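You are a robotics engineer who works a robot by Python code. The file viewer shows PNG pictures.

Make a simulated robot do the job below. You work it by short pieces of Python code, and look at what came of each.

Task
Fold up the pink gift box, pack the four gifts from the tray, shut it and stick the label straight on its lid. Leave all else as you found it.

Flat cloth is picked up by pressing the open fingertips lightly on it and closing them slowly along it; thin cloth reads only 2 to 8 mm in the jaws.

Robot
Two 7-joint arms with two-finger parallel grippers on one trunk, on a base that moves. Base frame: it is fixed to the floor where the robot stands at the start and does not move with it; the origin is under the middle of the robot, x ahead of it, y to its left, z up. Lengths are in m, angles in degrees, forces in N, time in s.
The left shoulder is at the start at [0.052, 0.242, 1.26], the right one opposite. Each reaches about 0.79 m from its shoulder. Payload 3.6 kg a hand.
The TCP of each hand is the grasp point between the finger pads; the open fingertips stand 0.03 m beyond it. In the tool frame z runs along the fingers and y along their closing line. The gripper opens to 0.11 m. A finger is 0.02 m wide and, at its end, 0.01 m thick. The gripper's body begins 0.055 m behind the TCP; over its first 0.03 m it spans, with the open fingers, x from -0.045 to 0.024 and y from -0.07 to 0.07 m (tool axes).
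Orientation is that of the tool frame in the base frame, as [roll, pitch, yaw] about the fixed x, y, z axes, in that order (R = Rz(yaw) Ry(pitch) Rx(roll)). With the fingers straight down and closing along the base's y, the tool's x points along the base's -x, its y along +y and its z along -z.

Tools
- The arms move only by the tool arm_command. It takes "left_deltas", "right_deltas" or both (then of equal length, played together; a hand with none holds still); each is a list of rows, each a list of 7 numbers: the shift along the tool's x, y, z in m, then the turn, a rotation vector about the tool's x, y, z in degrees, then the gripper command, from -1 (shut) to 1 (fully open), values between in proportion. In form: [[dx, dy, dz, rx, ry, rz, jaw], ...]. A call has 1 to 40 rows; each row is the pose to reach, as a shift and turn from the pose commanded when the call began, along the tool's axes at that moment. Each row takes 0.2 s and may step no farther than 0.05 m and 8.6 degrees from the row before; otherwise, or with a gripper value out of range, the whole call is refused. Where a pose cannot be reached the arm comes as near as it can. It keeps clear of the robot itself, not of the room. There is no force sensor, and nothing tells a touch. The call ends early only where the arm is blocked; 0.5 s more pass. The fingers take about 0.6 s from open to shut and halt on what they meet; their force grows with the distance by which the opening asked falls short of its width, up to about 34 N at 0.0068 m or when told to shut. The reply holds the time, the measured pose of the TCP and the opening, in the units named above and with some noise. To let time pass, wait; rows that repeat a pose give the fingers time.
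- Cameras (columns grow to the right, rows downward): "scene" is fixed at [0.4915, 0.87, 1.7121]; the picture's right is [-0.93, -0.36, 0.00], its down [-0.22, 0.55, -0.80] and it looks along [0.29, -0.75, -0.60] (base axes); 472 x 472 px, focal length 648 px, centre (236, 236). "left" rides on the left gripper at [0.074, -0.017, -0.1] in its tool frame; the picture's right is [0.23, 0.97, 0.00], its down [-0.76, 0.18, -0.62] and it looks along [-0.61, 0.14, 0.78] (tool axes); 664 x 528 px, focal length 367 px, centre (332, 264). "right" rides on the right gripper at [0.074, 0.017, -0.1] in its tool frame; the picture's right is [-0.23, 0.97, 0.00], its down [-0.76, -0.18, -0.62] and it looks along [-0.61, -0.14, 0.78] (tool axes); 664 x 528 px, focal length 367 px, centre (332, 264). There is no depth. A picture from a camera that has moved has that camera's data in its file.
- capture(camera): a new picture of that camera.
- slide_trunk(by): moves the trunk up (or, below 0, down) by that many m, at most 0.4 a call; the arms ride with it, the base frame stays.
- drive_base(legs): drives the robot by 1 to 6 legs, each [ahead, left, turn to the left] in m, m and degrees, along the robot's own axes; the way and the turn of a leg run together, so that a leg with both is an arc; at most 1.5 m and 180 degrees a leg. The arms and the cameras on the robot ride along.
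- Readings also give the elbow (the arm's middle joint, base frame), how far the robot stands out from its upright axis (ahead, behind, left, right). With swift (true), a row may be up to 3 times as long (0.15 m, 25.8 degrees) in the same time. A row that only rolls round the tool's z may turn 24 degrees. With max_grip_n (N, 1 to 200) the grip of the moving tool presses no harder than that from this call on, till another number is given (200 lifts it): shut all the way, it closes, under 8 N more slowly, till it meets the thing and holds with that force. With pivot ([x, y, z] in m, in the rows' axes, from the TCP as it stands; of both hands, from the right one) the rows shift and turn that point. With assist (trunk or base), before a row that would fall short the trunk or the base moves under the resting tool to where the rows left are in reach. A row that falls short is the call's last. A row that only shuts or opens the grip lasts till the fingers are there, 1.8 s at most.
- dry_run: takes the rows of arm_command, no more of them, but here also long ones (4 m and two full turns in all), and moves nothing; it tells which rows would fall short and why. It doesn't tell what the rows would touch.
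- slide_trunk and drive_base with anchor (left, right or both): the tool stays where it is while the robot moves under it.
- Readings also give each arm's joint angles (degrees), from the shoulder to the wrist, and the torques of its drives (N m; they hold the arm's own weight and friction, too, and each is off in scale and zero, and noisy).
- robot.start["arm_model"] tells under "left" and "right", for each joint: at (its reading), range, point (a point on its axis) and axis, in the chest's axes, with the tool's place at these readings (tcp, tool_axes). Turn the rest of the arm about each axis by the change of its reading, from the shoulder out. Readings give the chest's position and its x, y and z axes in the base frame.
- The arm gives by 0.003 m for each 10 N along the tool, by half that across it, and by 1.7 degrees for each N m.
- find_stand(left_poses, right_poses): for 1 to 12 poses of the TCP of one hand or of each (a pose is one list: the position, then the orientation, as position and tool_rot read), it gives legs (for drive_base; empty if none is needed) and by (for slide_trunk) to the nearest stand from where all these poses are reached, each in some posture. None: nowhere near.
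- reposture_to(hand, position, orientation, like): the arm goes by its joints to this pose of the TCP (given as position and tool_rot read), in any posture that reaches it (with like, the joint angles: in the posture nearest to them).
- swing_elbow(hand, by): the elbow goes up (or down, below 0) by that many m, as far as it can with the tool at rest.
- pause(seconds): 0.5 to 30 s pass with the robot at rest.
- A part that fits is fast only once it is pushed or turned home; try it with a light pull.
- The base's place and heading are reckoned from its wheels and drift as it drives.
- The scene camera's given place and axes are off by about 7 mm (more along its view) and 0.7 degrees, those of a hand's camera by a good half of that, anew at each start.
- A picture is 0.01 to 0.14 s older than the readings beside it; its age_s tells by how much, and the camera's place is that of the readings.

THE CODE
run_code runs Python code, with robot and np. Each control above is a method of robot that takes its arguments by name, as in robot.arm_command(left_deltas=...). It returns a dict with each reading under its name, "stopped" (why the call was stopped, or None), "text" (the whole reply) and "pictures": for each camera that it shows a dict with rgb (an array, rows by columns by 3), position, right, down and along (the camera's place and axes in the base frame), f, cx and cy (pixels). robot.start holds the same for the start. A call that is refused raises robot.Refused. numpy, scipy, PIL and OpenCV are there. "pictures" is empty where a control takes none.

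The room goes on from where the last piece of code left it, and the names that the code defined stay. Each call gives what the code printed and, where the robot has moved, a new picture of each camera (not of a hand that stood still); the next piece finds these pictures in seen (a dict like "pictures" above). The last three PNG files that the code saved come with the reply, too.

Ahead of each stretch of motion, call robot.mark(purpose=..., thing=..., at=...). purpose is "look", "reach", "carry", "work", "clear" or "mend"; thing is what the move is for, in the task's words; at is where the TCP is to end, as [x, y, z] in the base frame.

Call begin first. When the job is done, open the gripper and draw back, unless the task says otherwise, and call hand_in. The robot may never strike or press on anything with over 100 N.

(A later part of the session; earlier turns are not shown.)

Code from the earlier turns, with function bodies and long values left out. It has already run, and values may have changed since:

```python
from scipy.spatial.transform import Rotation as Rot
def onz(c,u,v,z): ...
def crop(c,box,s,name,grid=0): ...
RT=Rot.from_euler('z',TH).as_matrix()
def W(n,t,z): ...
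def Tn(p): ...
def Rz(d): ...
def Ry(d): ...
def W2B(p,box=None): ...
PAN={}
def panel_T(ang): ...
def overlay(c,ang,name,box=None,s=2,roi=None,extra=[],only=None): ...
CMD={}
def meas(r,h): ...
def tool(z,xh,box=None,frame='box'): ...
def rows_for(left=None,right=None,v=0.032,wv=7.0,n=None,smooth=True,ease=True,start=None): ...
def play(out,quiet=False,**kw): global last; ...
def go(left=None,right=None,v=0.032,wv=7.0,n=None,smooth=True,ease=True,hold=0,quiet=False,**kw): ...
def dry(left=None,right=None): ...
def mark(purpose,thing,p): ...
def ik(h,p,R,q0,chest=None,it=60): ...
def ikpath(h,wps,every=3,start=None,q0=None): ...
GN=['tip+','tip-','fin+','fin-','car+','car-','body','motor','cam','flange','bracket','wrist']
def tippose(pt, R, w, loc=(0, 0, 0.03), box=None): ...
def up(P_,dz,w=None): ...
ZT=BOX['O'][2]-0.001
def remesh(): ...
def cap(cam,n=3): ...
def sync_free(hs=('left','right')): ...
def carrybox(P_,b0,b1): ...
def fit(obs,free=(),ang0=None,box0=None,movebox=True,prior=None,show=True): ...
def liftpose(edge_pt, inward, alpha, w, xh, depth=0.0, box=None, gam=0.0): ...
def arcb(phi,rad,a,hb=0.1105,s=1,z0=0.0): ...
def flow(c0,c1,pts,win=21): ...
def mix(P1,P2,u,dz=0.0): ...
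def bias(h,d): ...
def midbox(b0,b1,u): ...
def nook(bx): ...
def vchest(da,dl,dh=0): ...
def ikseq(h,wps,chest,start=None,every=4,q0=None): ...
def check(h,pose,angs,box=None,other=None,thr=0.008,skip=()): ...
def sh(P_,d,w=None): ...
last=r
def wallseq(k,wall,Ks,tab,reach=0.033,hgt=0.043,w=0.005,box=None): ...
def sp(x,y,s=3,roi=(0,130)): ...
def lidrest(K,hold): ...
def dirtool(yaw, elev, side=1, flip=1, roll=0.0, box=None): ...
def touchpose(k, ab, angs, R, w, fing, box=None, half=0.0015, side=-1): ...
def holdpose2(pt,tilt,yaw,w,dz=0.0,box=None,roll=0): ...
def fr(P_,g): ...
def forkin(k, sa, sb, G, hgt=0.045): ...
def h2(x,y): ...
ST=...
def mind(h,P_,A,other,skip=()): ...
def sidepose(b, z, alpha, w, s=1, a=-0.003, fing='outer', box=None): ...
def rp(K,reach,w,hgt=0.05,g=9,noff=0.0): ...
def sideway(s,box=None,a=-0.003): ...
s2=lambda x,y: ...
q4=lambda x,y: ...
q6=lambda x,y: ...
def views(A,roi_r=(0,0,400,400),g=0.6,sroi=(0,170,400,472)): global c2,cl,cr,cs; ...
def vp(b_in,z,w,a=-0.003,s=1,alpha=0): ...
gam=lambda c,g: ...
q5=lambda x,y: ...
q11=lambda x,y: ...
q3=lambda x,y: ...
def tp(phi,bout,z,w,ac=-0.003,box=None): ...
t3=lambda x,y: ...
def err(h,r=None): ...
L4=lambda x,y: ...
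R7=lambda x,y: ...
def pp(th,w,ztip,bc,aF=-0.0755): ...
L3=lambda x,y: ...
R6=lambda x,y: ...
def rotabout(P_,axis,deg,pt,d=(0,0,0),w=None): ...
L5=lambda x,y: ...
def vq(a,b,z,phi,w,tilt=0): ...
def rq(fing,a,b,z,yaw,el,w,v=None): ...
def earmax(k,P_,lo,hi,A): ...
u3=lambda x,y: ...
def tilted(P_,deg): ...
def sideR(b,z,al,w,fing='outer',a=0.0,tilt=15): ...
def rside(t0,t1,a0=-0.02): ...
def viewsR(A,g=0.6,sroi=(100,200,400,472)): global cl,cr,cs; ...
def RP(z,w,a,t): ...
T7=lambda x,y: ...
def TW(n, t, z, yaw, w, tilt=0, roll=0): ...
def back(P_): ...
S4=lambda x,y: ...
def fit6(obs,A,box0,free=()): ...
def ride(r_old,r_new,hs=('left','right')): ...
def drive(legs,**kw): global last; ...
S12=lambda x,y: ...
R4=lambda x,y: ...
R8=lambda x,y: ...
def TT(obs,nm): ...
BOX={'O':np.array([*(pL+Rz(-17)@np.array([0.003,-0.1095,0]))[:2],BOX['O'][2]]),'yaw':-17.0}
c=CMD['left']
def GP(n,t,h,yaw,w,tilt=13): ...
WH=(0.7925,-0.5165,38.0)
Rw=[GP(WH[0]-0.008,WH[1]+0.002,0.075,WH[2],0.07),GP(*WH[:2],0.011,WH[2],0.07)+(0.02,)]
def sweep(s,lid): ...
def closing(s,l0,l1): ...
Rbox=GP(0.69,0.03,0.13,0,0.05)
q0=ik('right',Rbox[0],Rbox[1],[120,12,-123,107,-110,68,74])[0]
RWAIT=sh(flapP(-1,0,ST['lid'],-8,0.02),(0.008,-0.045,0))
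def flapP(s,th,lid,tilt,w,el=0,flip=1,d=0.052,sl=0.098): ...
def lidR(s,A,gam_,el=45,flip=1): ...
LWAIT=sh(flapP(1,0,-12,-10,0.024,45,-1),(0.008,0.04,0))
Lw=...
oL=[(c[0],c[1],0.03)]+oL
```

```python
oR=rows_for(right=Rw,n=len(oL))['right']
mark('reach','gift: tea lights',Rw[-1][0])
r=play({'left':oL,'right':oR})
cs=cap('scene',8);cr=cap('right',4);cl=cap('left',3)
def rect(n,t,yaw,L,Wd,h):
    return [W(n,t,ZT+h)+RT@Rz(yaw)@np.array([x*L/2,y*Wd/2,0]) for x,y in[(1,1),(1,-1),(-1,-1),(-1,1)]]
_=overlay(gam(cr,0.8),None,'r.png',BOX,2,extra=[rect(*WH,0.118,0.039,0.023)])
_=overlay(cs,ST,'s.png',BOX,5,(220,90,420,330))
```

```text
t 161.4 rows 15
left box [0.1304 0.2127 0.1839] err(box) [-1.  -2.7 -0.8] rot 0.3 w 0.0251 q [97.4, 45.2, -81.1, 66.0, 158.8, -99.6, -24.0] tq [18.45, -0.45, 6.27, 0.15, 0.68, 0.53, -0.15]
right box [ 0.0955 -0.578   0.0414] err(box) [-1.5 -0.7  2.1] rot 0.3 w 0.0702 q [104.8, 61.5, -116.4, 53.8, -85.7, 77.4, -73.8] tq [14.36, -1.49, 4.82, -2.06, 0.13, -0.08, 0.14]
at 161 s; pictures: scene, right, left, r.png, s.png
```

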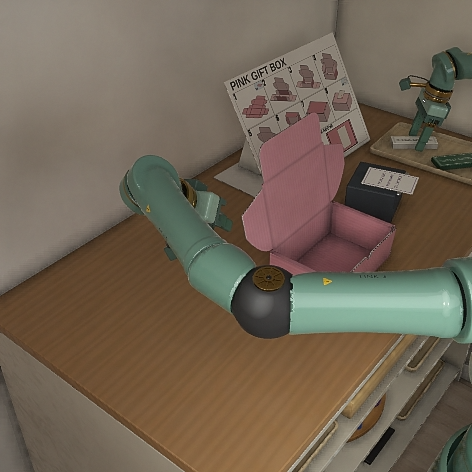

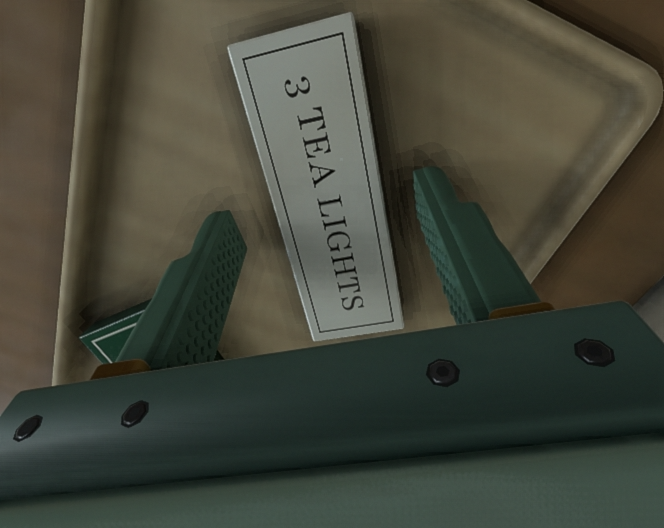

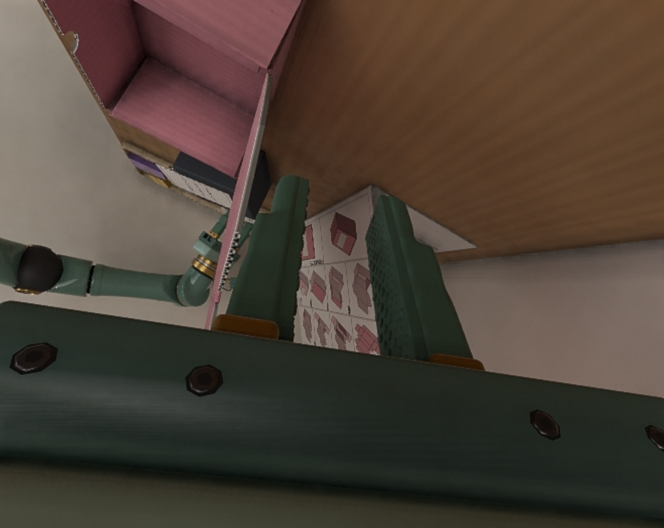

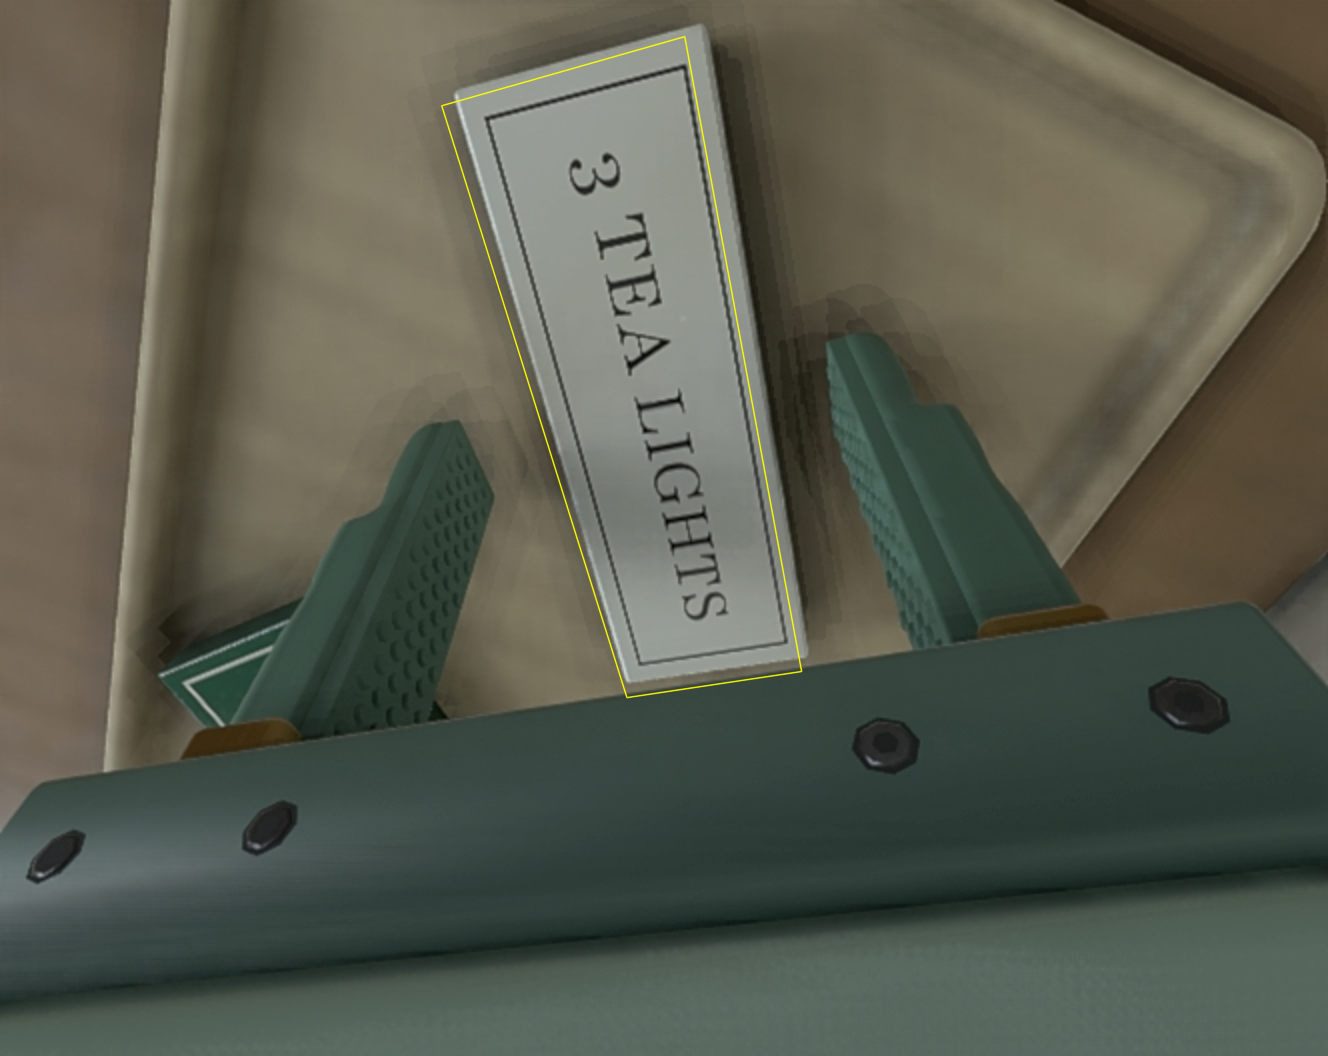

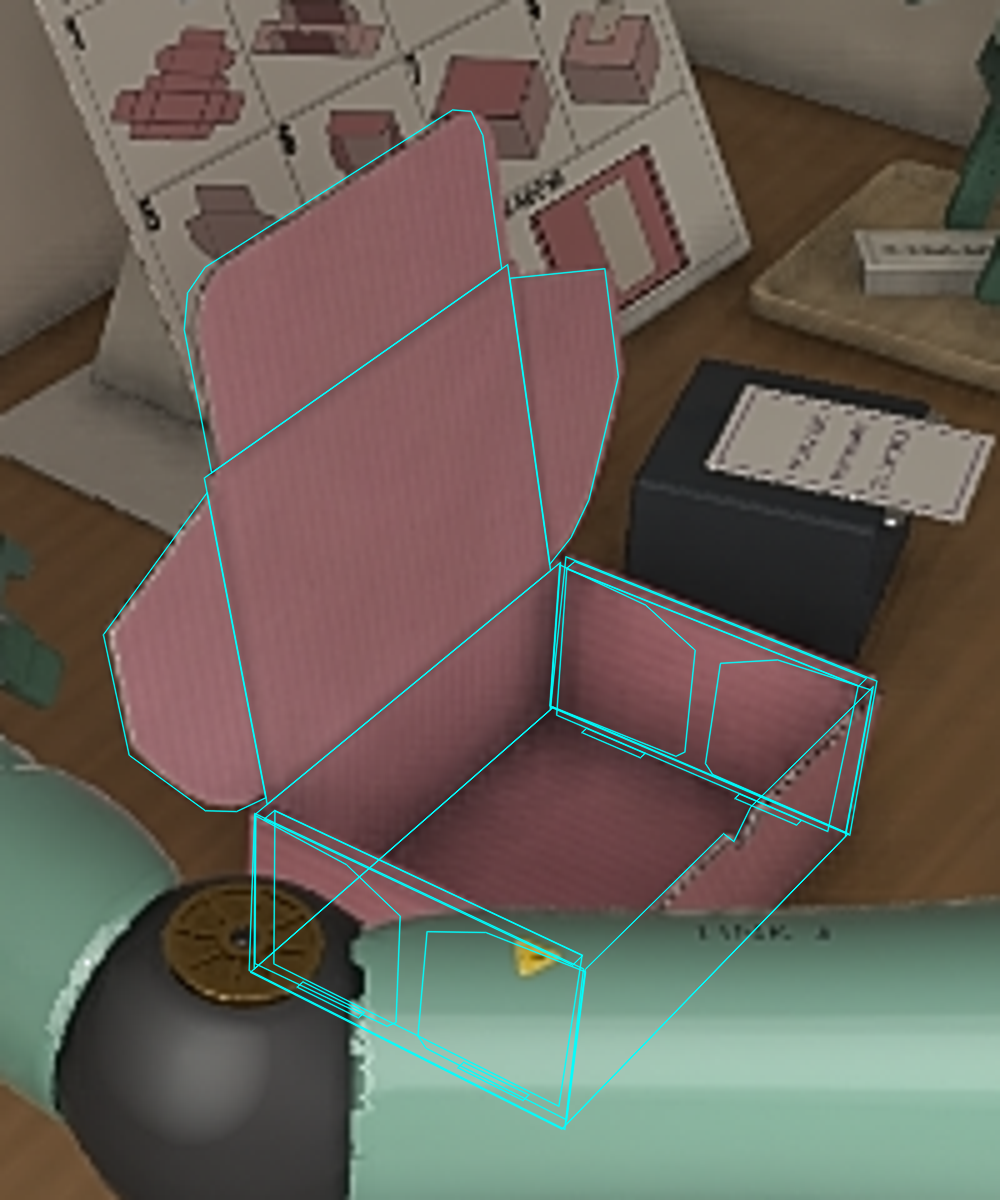

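```python
crop(gam(cl,0.7),(30,0,330,220),4,'l.png',20)
S5=lambda x,y:(220+x/5,90+y/5)
obs=[(cs,'dL',(0.26,0.172),S5(110,632),0),(cs,'dR',(0.26,-0.172),S5(610,270),0),(cs,'base',(0.0715,-0.1045),S5(556,716)),(cs,'F',(-0.1505,-0.111),S5(872,697),0),(cs,'oL',(0.0735,0.1928),S5(251,816),-0.001),(cs,'oR',(0.0735,-0.1928),S5(568,553),-0.001),(cs,'oR',(-0.0735,-0.1928),S5(878,680),-0.001),(cs,'oR',(-0.0735,-0.113),S5(850,836),-0.001),
(cl,'rL',(0.069,0.199),(260,68),-0.001),(cl,'rR',(-0.069,-0.199),(114,110),-0.001),(cl,'base',(-0.0715,-0.1045),(148,56))]
B12,A12=fit(obs,free=('F','K','lid'),ang0=ST)
_=overlay(gam(cl,0.7),A12,'l2.png',B12,4,(30,0,330,220));_=overlay(cs,A12,'s.png',B12,5,(220,90,420,330))
P4=[onz(cr,*h2(*uv),ZT+0.023) for uv in[(456,95),(704,25),(807,657),(627,683)]]
print([Tn(p)[:2].round(4) for p in P4],Tn(np.mean(P4,0)),[round(float(np.linalg.norm(P4[i]-P4[i-1])),4) for i in range(4)])
p,R,w=meas(last,'right');print(R.T@(np.mean(P4,0)-p))
```

```text
box [0.6944 0.0549 0.8619] -16.27 shift [ 3.4392 -2.9733] {'F': 84.9, 'K': 89.2, 'lid': -10.3} res [1.  1.2 4.3 2.7 1.1 2.2 2.5 2.6 3.3 2.7 6.2]
[array([ 0.8293, -0.4664]), array([ 0.8535, -0.4975]), array([ 0.7618, -0.5673]), array([ 0.7377, -0.5358])] [ 0.7956 -0.5168  0.8839] [0.1149, 0.0394, 0.1152, 0.0397]
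[0.0059 0.0025 0.0213]
at 161 s; pictures: l.png, l2.png, s.png
```

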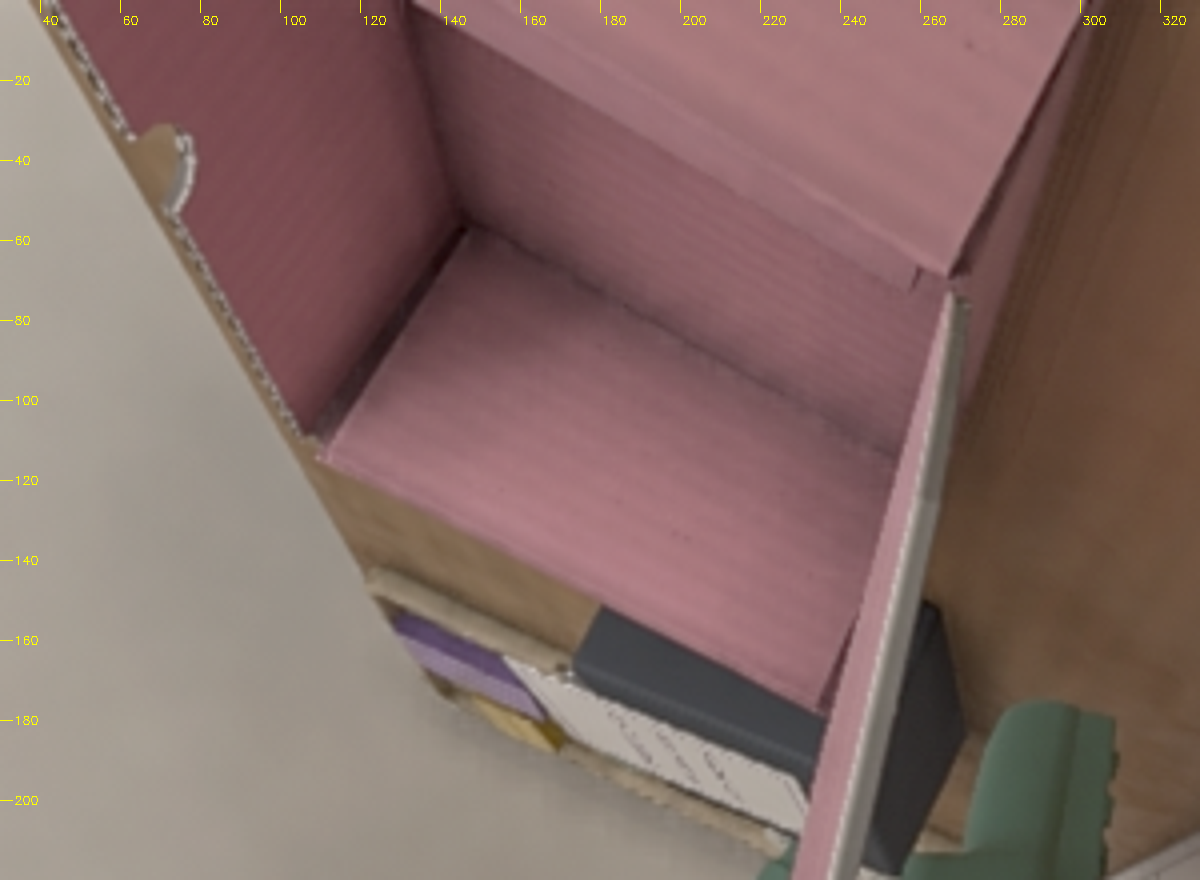

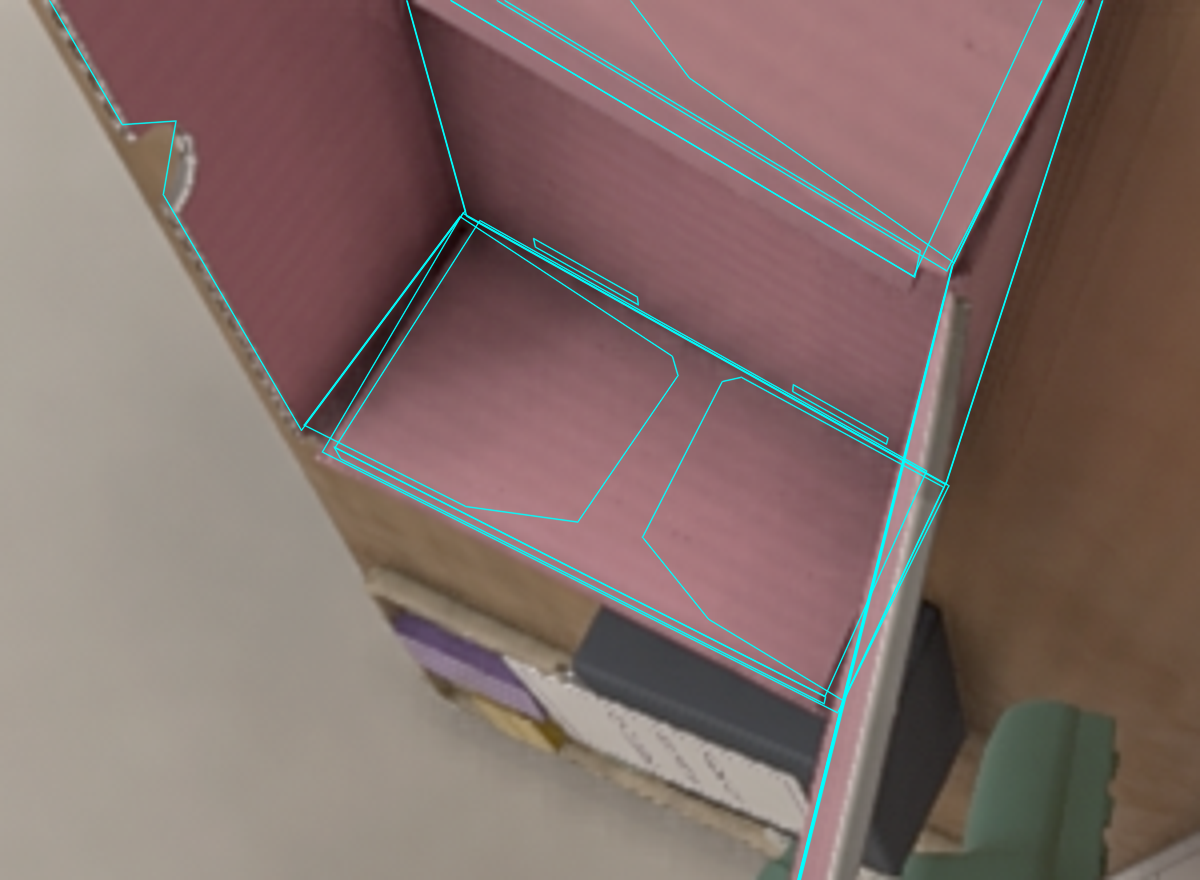

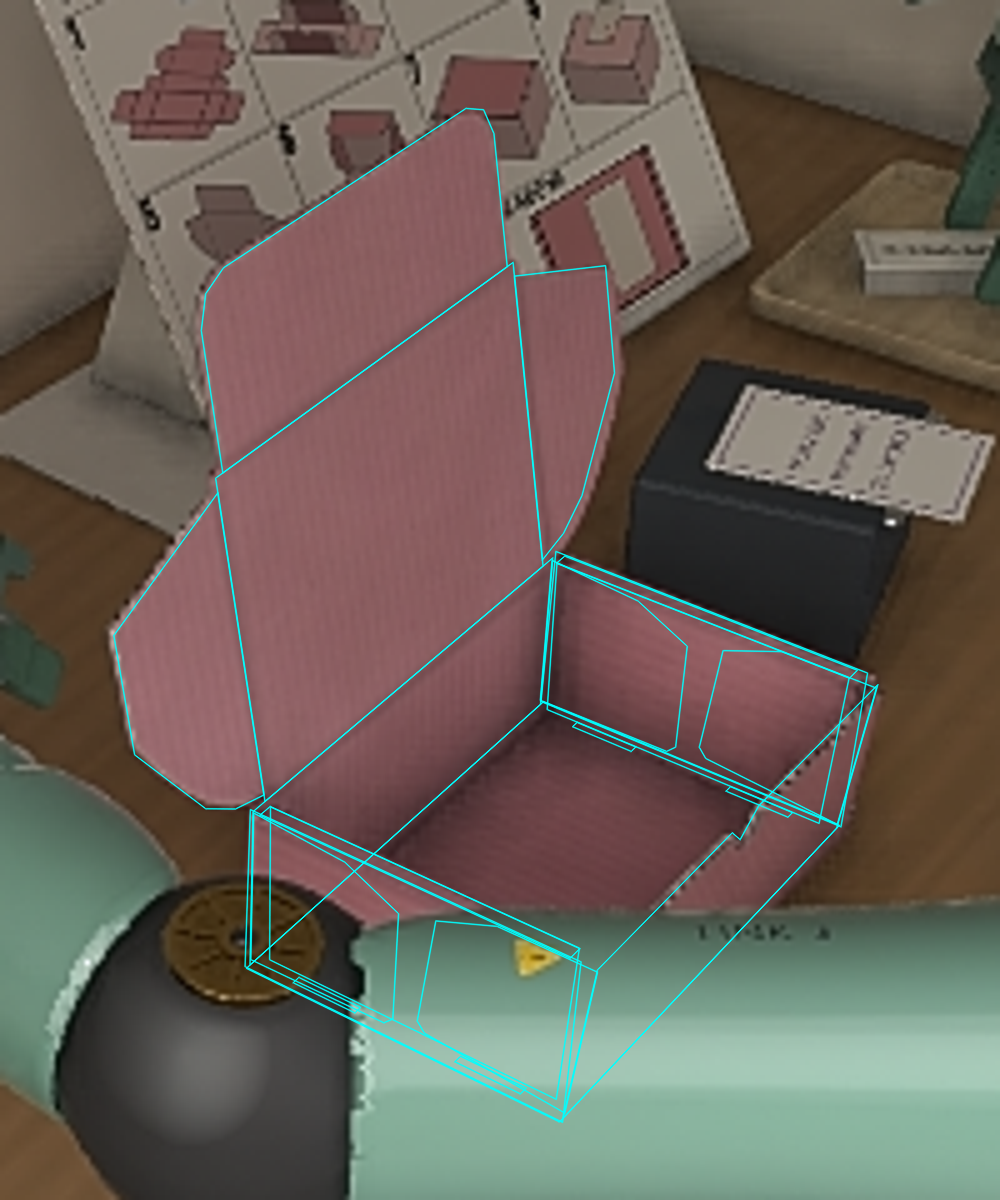

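```python
BOX={'O':(BOX['O']+B12['O'])/2,'yaw':-16.9};ST.update(F=86,K=89,lid=-11)
def BP(a,b,z,w,yaw=0,tilt=13):
    R=Rz(BOX['yaw']+yaw)@tool((0,0,-1),(1,0,0),frame='base')@Ry(tilt);return tippose((a,b,z),R,w)
def shut(h,P_=None,**kw):
    P_=P_ or CMD[h];return play({h:[(P_[0],P_[1],0.0)]},quiet=True,**kw)
c=CMD['right']
mark('reach','gift: tea lights',c[0])
r=shut('right',max_grip_n=15);print(r['right_opening'],r['time_s'])
if 0.033<r['right_opening']<0.044:
    Cw=[GP(0.789,-0.513,0.055,38,0),GP(0.745,-0.42,0.125,29,0),GP(0.682,-0.17,0.135,6,0),BP(-0.003,-0.01,0.125,0),BP(-0.001,0.036,0.095,0)]
    for k in rows_for(right=Cw,v=0.042)['right'][8:]: print(check('right',k,ST,other=CMD['left'],thr=0.012),end=';')
    mark('carry','gift: tea lights',BP(-0.001,0.036,0.008,0)[0])
    r=go(right=Cw,v=0.042)
    cs=cap('scene',4);cr=cap('right',4);cl=cap('left',3)
    _=overlay(gam(cr,0.7),ST,'r.png',BOX,2)
```

```text
0.0398 163.3
;;;;;;;;;;t 167.5 rows 18
left box [0.128  0.2138 0.1842] err(box) [-1.7 -2.3 -0.5] rot 0.2 w 0.0251 q [97.6, 45.1, -81.2, 66.0, 158.8, -99.7, -23.7] tq [17.08, 0.14, 6.6, 0.0, 0.57, 0.63, -0.18]
right box [-0.0093  0.0331  0.1259] err(box) [-1.6 -2.9  1.6] rot 0.5 w 0.0400 q [115.2, 2.7, -103.2, 96.9, -116.2, 90.9, 67.0] tq [14.73, 1.37, 6.32, -2.22, -0.17, -0.11, 0.06]
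at 168 s; pictures: scene, right, r.png
```

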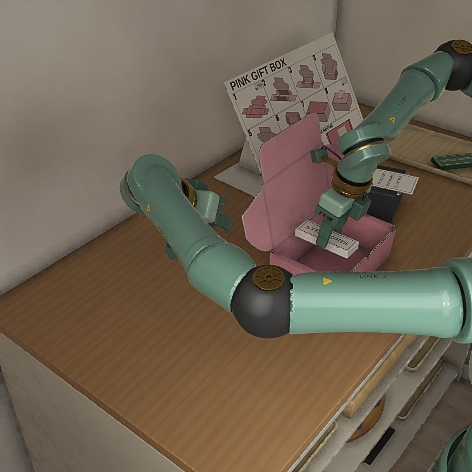

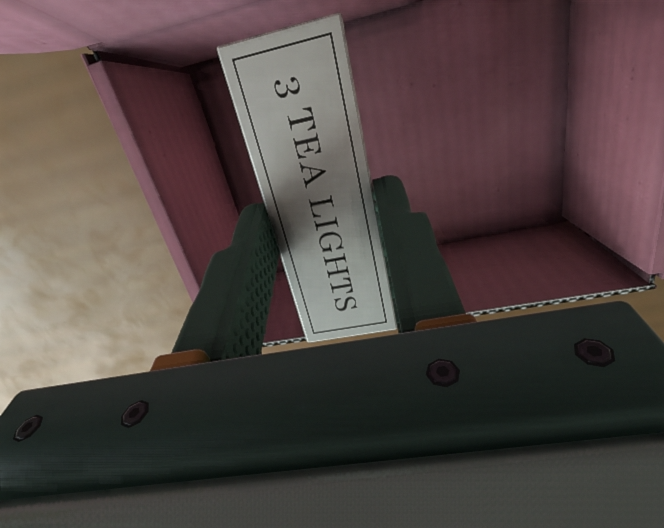

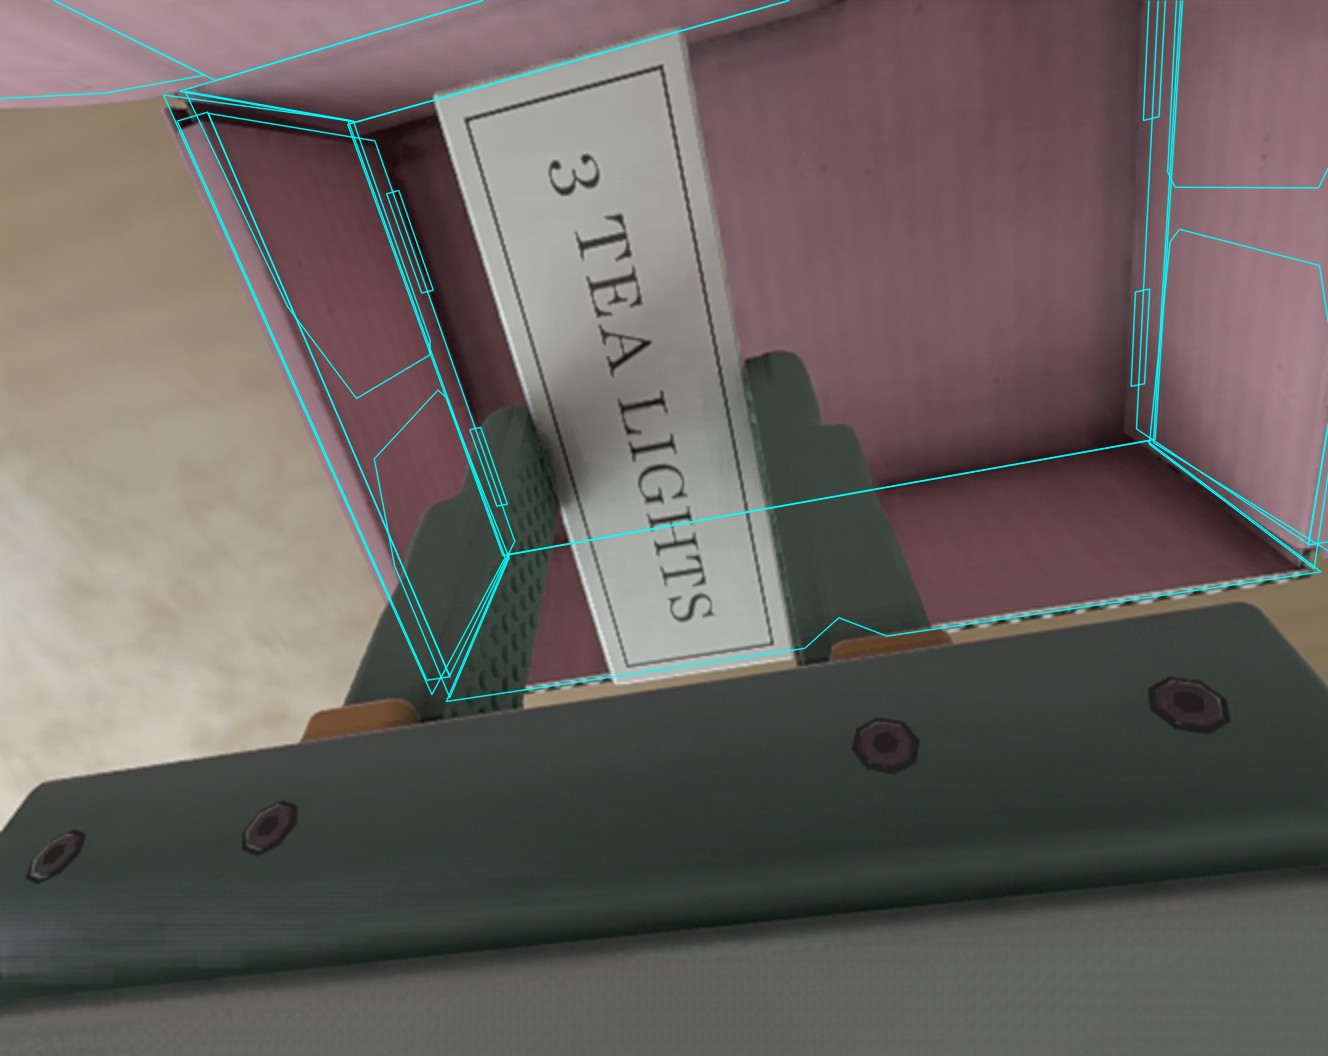

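```python
print(PAN)
cr=cap('right');cs=cap('scene');cl=cap('left')
overlay(cr,ST,'a.png',s=2);overlay(cs,None,'b.png',s=2);overlay(cl,ST,'c.png',s=2)
```

```text
{'base': (None, None, None, [(-0.0725, -0.1135), (-0.0725, 0.1135), (0.0725, 0.1135), (0.0725, -0.1135)]), 'F': ('base', (-0.0725, 0, 0), (0, 1, 0), [(-0.0725, -0.111), (-0.1505, -0.111), (-0.1505, -0.0105), (-0.14, 0), (-0.1505, 0.0105), (-0.1505, 0.111), (-0.0725, 0.111)]), 'K': ('base', (0.0725, 0, 0), (0, -1, 0), [(0.0725, -0.111), (0.15, -0.111), (0.15, 0.111), (0.0725, 0.111)]), 'lid': ('K', (0.15, 0, 0), (0, -1, 0), [(0.15, -0.103), (0.29, -0.103), (0.29, 0.103), (0.15, 0.103)]), 'tuck': ('lid', (0.29, 0, 0), (0, -1, 0), [(0.29, -0.0985), (0.347, -0.0985), (0.359, -0.093), (0.364, -0.081), (0.364, 0.081), (0.359, 0.093), (0.347, 0.0985), (0.29, 0.0985)]), 'eFL': ('F', (0, 0.1105, 0), (1, 0, 0), [(-0.075, 0.1105), (-0.149, 0.1105), (-0.145, 0.153), (-0.132, 0.178), (-0.079, 0.178), (-0.075, 0.174)]), 'eKL': ('K', (0, 0.1105, 0), (1, 0, 0), [(0.075, 0.1105), (0.149, 0.1105), (0.145, 0.153), (0.132, 0.178), (0.079, 0.178), (0.075, 0.174)]), 'oL': ('base', (0, 0.113, 0), (1, 0, 0), [(-0.0735, 0.113), (-0.0735, 0.1928), (0.0735, 0.1928), (0.0735, 0.113)]), 'rL': ('oL', (0, 0.1922, 0), (1, 0, 0), [(-0.069, 0.1922), (-0.069, 0.199), (0.069, 0.199), (0.069, 0.1922)]), 'iL': ('rL', (0, 0.199, 0), (1, 0, 0), [(-0.0688, 0.199), (-0.0664, 0.2755), (0.0664, 0.2755), (0.0688, 0.199)]), 'dL': ('lid', (0, 0.103, 0), (1, 0, 0), [(0.153, 0.103), (0.157, 0.121), (0.167, 0.138), (0.21, 0.172), (0.26, 0.172), (0.284, 0.103)]), 'eFR': ('F', (0, -0.1105, 0), (-1, 0, 0), [(-0.075, -0.1105), (-0.149, -0.1105), (-0.145, -0.153), (-0.132, -0.178), (-0.079, -0.178), (-0.075, -0.174)]), 'eKR': ('K', (0, -0.1105, 0), (-1, 0, 0), [(0.075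, -0.1105), (0.149, -0.1105), (0.145, -0.153), (0.132, -0.178), (0.079, -0.178), (0.075, -0.174)]), 'oR': ('base', (0, -0.113, 0), (-1, 0, 0), [(-0.0735, -0.113), (-0.0735, -0.1928), (0.0735, -0.1928), (0.0735, -0.113)]), 'rR': ('oR', (0, -0.1922, 0), (-1, 0, 0), [(-0.069, -0.1922), (-0.069, -0.199), (0.069, -0.199), (0.069, -0.1922)]), 'iR': ('rR', (0, -0.199, 0), (-1, 0, 0), [(-0.0688, -0.199), (-0.0664, -0.2755), (0.0664, -0.2755), (0.0688, -0.199)]), 'dR': ('lid', (0, -0.103, 0), (-1, 0, 0), [(0.153, -0.103), (0.157, -0.121), (0.167, -0.138), (0.21, -0.172), (0.26, -0.172), (0.284, -0.103)])}
at 168 s; pictures: a.png, b.png, c.png
```

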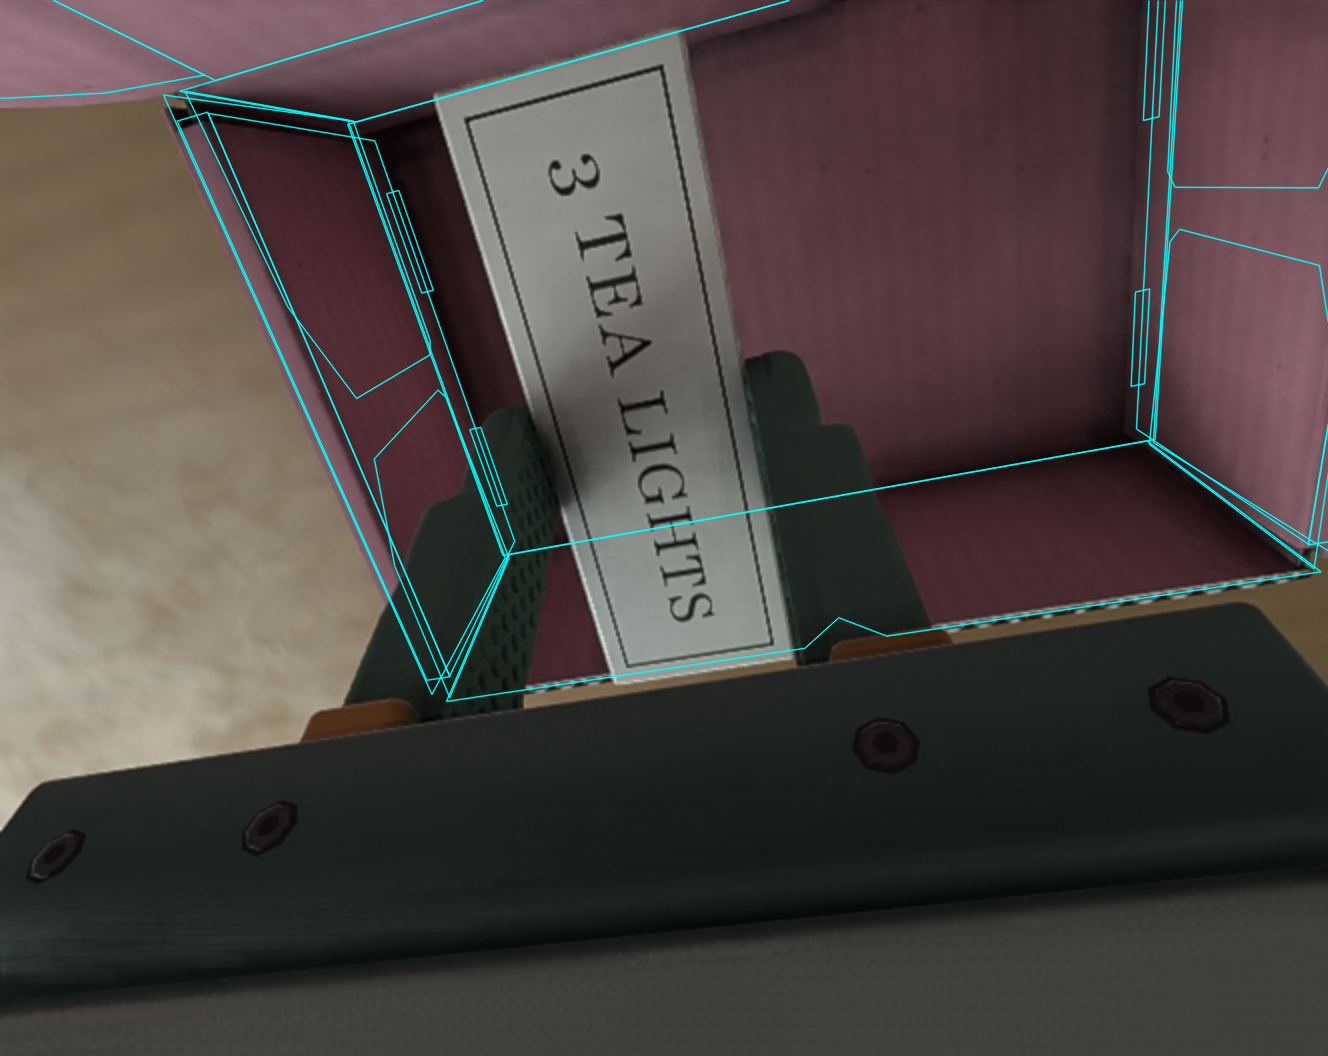

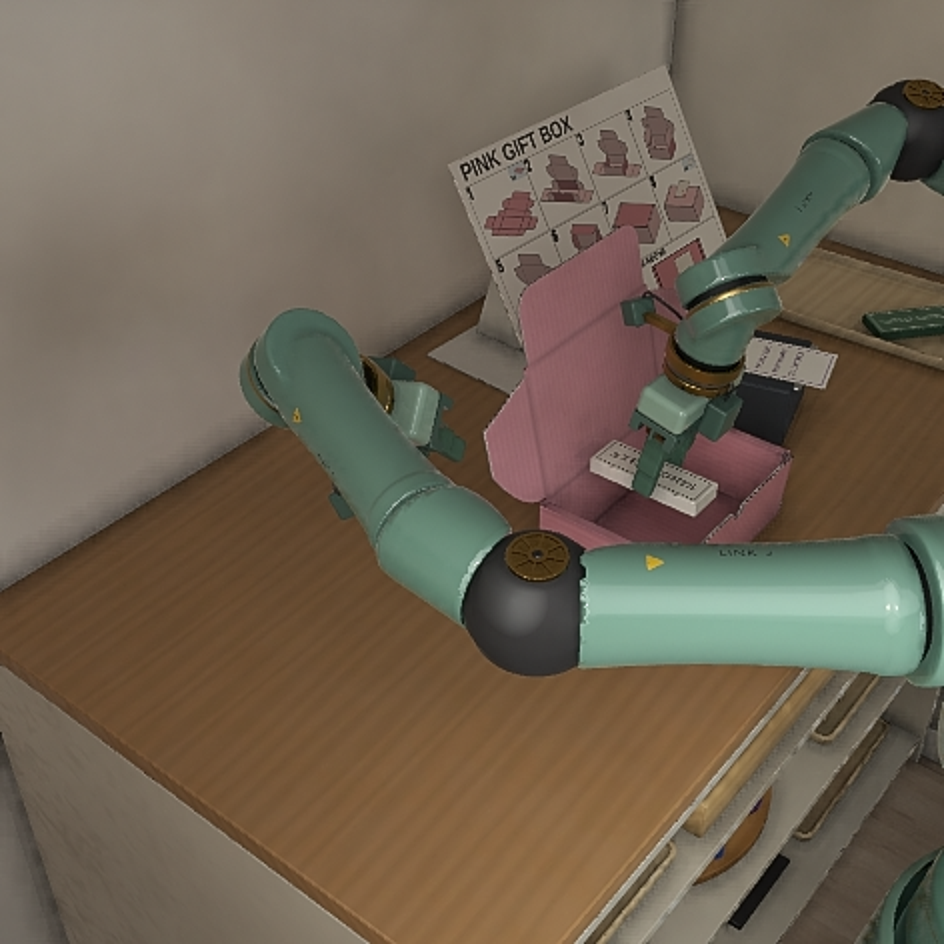

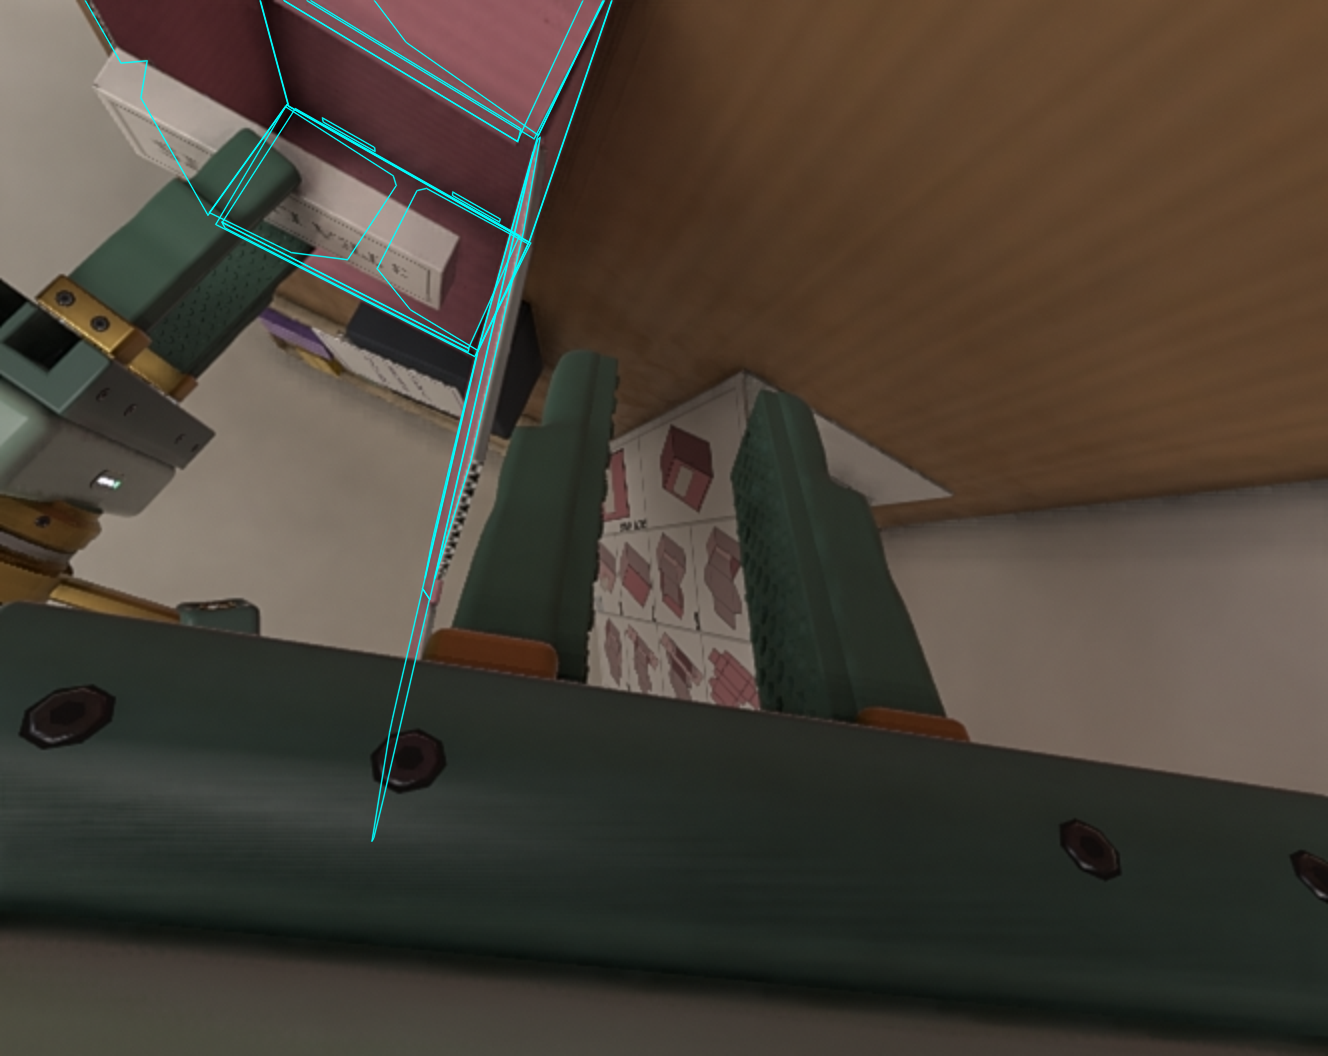

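```python
for uv in [(435,95),(685,30),(795,660),(615,683)]:
    print(W2B(onz(cr,uv[0]/2,uv[1]/2,BOX['O'][2]+0.1065)).round(4))
for z in (0.06,0.03,0.015,0.009):
    print(z,check('right',BP(-0.001,0.036,z,0.055),ST,thr=0.012))
print(W2B(meas(last,'right')[0]), err('right'))
print(last['right_joint angles'], last['right_joint torques'] if 'right_joint torques' in last else [k for k in last])
print(GN)
```

```text
[0.0574 0.0528 0.1065]
[0.0567 0.0127 0.1065]
[-0.0599  0.0133  0.1065]
[-0.059   0.0534  0.1065]
0.06 
0.03 
0.015 
0.009 tip+/base 7, tip-/base 7, body/eFL 12, body/oL 10, body/rL 7, body/iL 7, tip+/table 8, tip-/table 8
[-0.0093  0.0331  0.1259] [-1.5507 -2.8945  1.692 ]
[115.2, 2.7, -103.2, 96.9, -116.2, 90.9, 67.0] [14.73, 1.37, 6.32, -2.22, -0.17, -0.11, 0.06]
['tip+', 'tip-', 'fin+', 'fin-', 'car+', 'car-', 'body', 'motor', 'cam', 'flange', 'bracket', 'wrist']
at 168 s; pictures: none, as the robot has not moved
```

```python
def dirv(y): return np.array([np.cos(np.radians(y)),np.sin(np.radians(y))])
mn=np.array([0.6678,-0.4936])-0.003*dirv(50)
PD=BP(0.0,0.039,0.0085,0.0)
out1=[BP(0.0,0.039,0.05,0.056),BP(-0.001,0.030,0.112,0.058),BP(-0.004,-0.06,0.128,0.062),GP(0.682,-0.17,0.13,8,0.066),GP(0.675,-0.36,0.125,36,0.07),GP(mn[0],mn[1]+0.006,0.095,50,0.072),GP(mn[0],mn[1],0.065,50,0.072)]
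st={'right':(PD[0],PD[1],0.056)}
q=ikpath('right',out1,start=st)
for p in rows_for(right=out1,start=st)['right']:
    print(Tn(p[0]).round(3),check('right',p,ST,other=CMD['left'],thr=0.012))
```

```text
0 [ 108.   -0. -108.   94. -122.   86.   71.] e0.000 elbow [ 0.62 -0.18  1.19] wrist [0.64 0.09 1.1 ]
3 [ 117.    3. -103.   97. -114.   92.   65.] e0.000 elbow [ 0.61 -0.2   1.25] wrist [0.64 0.08 1.19]
6 [ 121.   21. -104.  112. -114.   92.   62.] e0.000 elbow [ 0.59 -0.29  1.26] wrist [ 0.64 -0.01  1.2 ]
9 [ 124.   39. -108.  122. -115.   90.   50.] e0.000 elbow [ 0.55 -0.38  1.26] wrist [ 0.64 -0.11  1.21]
12 [ 127.   57. -113.  126. -114.   89.   28.] e0.000 elbow [ 0.49 -0.46  1.24] wrist [ 0.63 -0.21  1.21]
15 [ 131.   74. -116.  122. -113.   91.   -6.] e0.000 elbow [ 0.41 -0.5   1.2 ] wrist [ 0.63 -0.31  1.2 ]
18 [ 131.   85. -116.  111. -112.   98.  -42.] e0.000 elbow [ 0.36 -0.52  1.18] wrist [ 0.63 -0.42  1.2 ]
21 [ 128.   89. -116.   95. -111.  100.  -73.] e0.000 elbow [ 0.34 -0.52  1.16] wrist [ 0.63 -0.52  1.18]
23 [ 123.   89. -117.   92. -108.   93.  -76.] e0.000 elbow [ 0.35 -0.52  1.16] wrist [ 0.63 -0.53  1.14]
[0.686 0.095 0.917] 
[0.685 0.095 0.949] 
[0.685 0.091 0.985] 
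[0.684 0.083 1.005] 
[0.683 0.058 1.013] 
[0.682 0.021 1.018] 
[ 0.681 -0.013  1.019] 
[ 0.68  -0.045  1.02 ] 
[ 0.679 -0.076  1.02 ] 
[ 0.678 -0.107  1.02 ] 
[ 0.676 -0.138  1.02 ] 
[ 0.675 -0.17   1.02 ] 
[ 0.674 -0.201  1.02 ] 
[ 0.674 -0.232  1.02 ] 
[ 0.673 -0.264  1.019] 
[ 0.672 -0.295  1.018] 
[ 0.671 -0.326  1.017] 
[ 0.67  -0.357  1.015] 
[ 0.668 -0.391  1.013] 
[ 0.666 -0.428  1.009] 
[ 0.663 -0.463  1.001] 
[ 0.662 -0.488  0.992] 
[ 0.661 -0.499  0.973] 
[ 0.662 -0.501  0.955]
at 168 s; pictures: none, as the robot has not moved
```

```python
mark('carry','tea lights',PD[0])
r=go(right=[BP(0.0,0.039,0.06,0.0),BP(0.0,0.039,0.022,0.0)+(0.028,),PD+(0.015,)])
mark('clear','tea lights',PD[0])
r=play({'right':[(PD[0],PD[1],0.056)]})
cr=cap('right');overlay(cr,ST,'a.png',s=2)
```

```text
t 169.0 rows 5
left box [0.128  0.2141 0.1841] err(box) [-1.6 -2.  -0.6] rot 0.3 w 0.0251 q [97.7, 45.2, -81.2, 66.1, 158.8, -99.8, -23.6] tq [17.34, -0.08, 6.51, -0.12, 0.57, 0.58, -0.13]
right box [-0.0071  0.0384  0.0401] err(box) [-0.4 -0.7  2.3] rot 0.5 w 0.0400 q [106.6, -0.3, -110.1, 93.8, -122.0, 83.0, 72.8] tq [15.51, 0.53, 6.25, -1.27, -0.12, -0.02, 0.07]
t 169.5 rows 1
left box [0.1279 0.214  0.184 ] err(box) [-1.7 -2.1 -0.7] rot 0.3 w 0.0251 q [97.7, 45.2, -81.2, 66.1, 158.8, -99.8, -23.6] tq [17.68, -0.05, 6.55, 0.24, 0.59, 0.61, -0.19]
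right box [-0.0074  0.0379  0.0396] err(box) [-0.7 -1.2  1.8] rot 0.5 w 0.0560 q [106.6, -0.2, -110.2, 93.9, -122.0, 82.9, 72.8] tq [15.23, 0.23, 6.06, -1.41, -0.15, -0.02, 0.1]
at 170 s; pictures: scene, right, a.png
```

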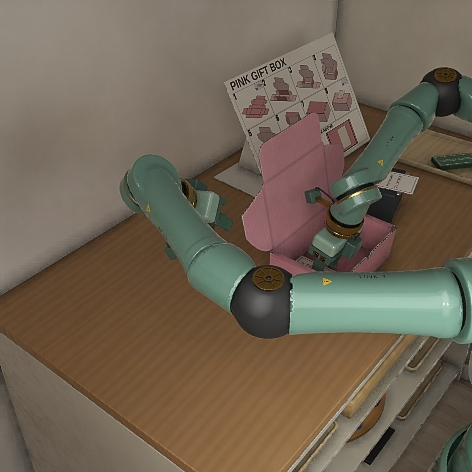

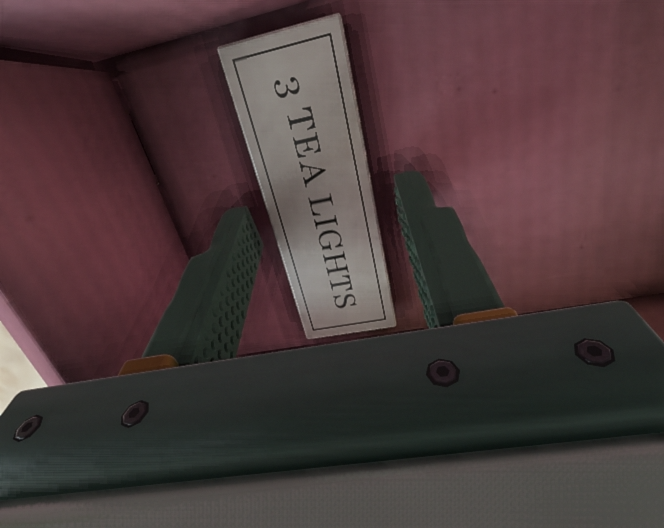

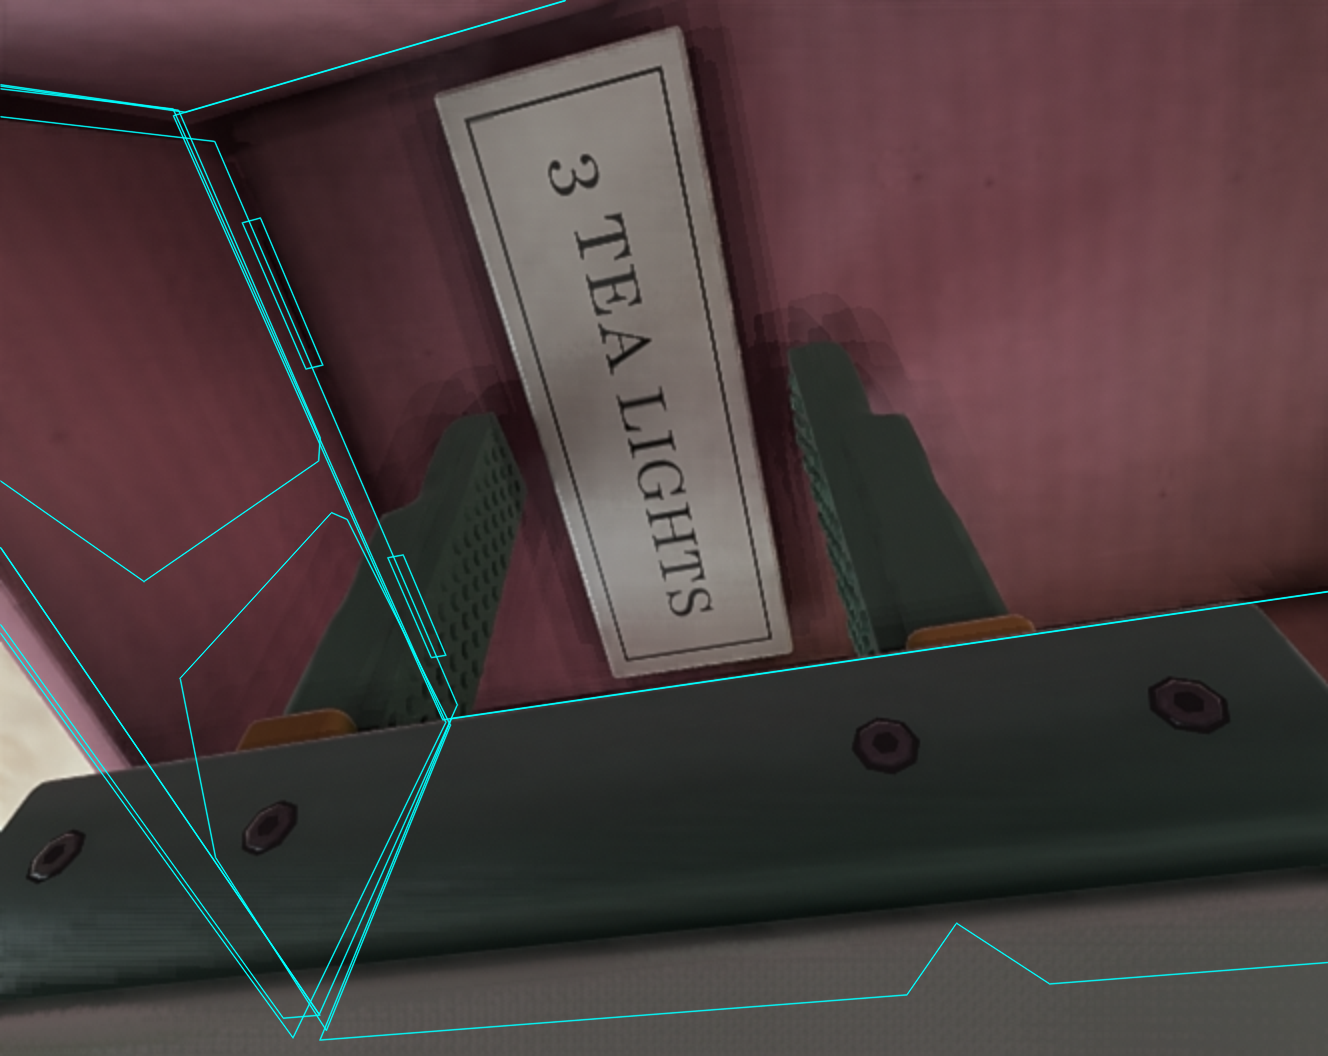

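```python
mark('reach','mint thins',GP(mn[0],mn[1],0.009,50,0.07)[0])
r=go(right=out1,v=0.04)
cr=cap('right');crM=cr
overlay(cr,None,'a.png',s=2,extra=[rect(0.6678,-0.4936,50,0.108,0.0495,0.018),rect(0.562,-0.505,5.5,0.078,0.048,0.02),rect(0.580,-0.574,103,0.053,0.036,0.017)])
cs=cap('scene');overlay(cs,None,'b.png',s=4,roi=(272,80,472,280))
```

```text
t 174.0 rows 20
left box [0.1278 0.2137 0.1842] err(box) [-1.8 -2.4 -0.5] rot 0.2 w 0.0251 q [97.5, 45.1, -81.2, 65.9, 158.8, -99.7, -23.8] tq [17.74, -0.19, 6.64, 0.17, 0.58, 0.59, -0.18]
right box [-0.0348 -0.5583  0.0979] err(box) [-3.1 -1.6  4.6] rot 0.4 w 0.0717 q [126.3, 89.7, -119.7, 92.5, -108.0, 93.2, -76.5] tq [7.89, -6.82, 6.75, -0.27, 0.13, -0.13, 0.13]
at 174 s; pictures: scene, right, a.png, b.png
```

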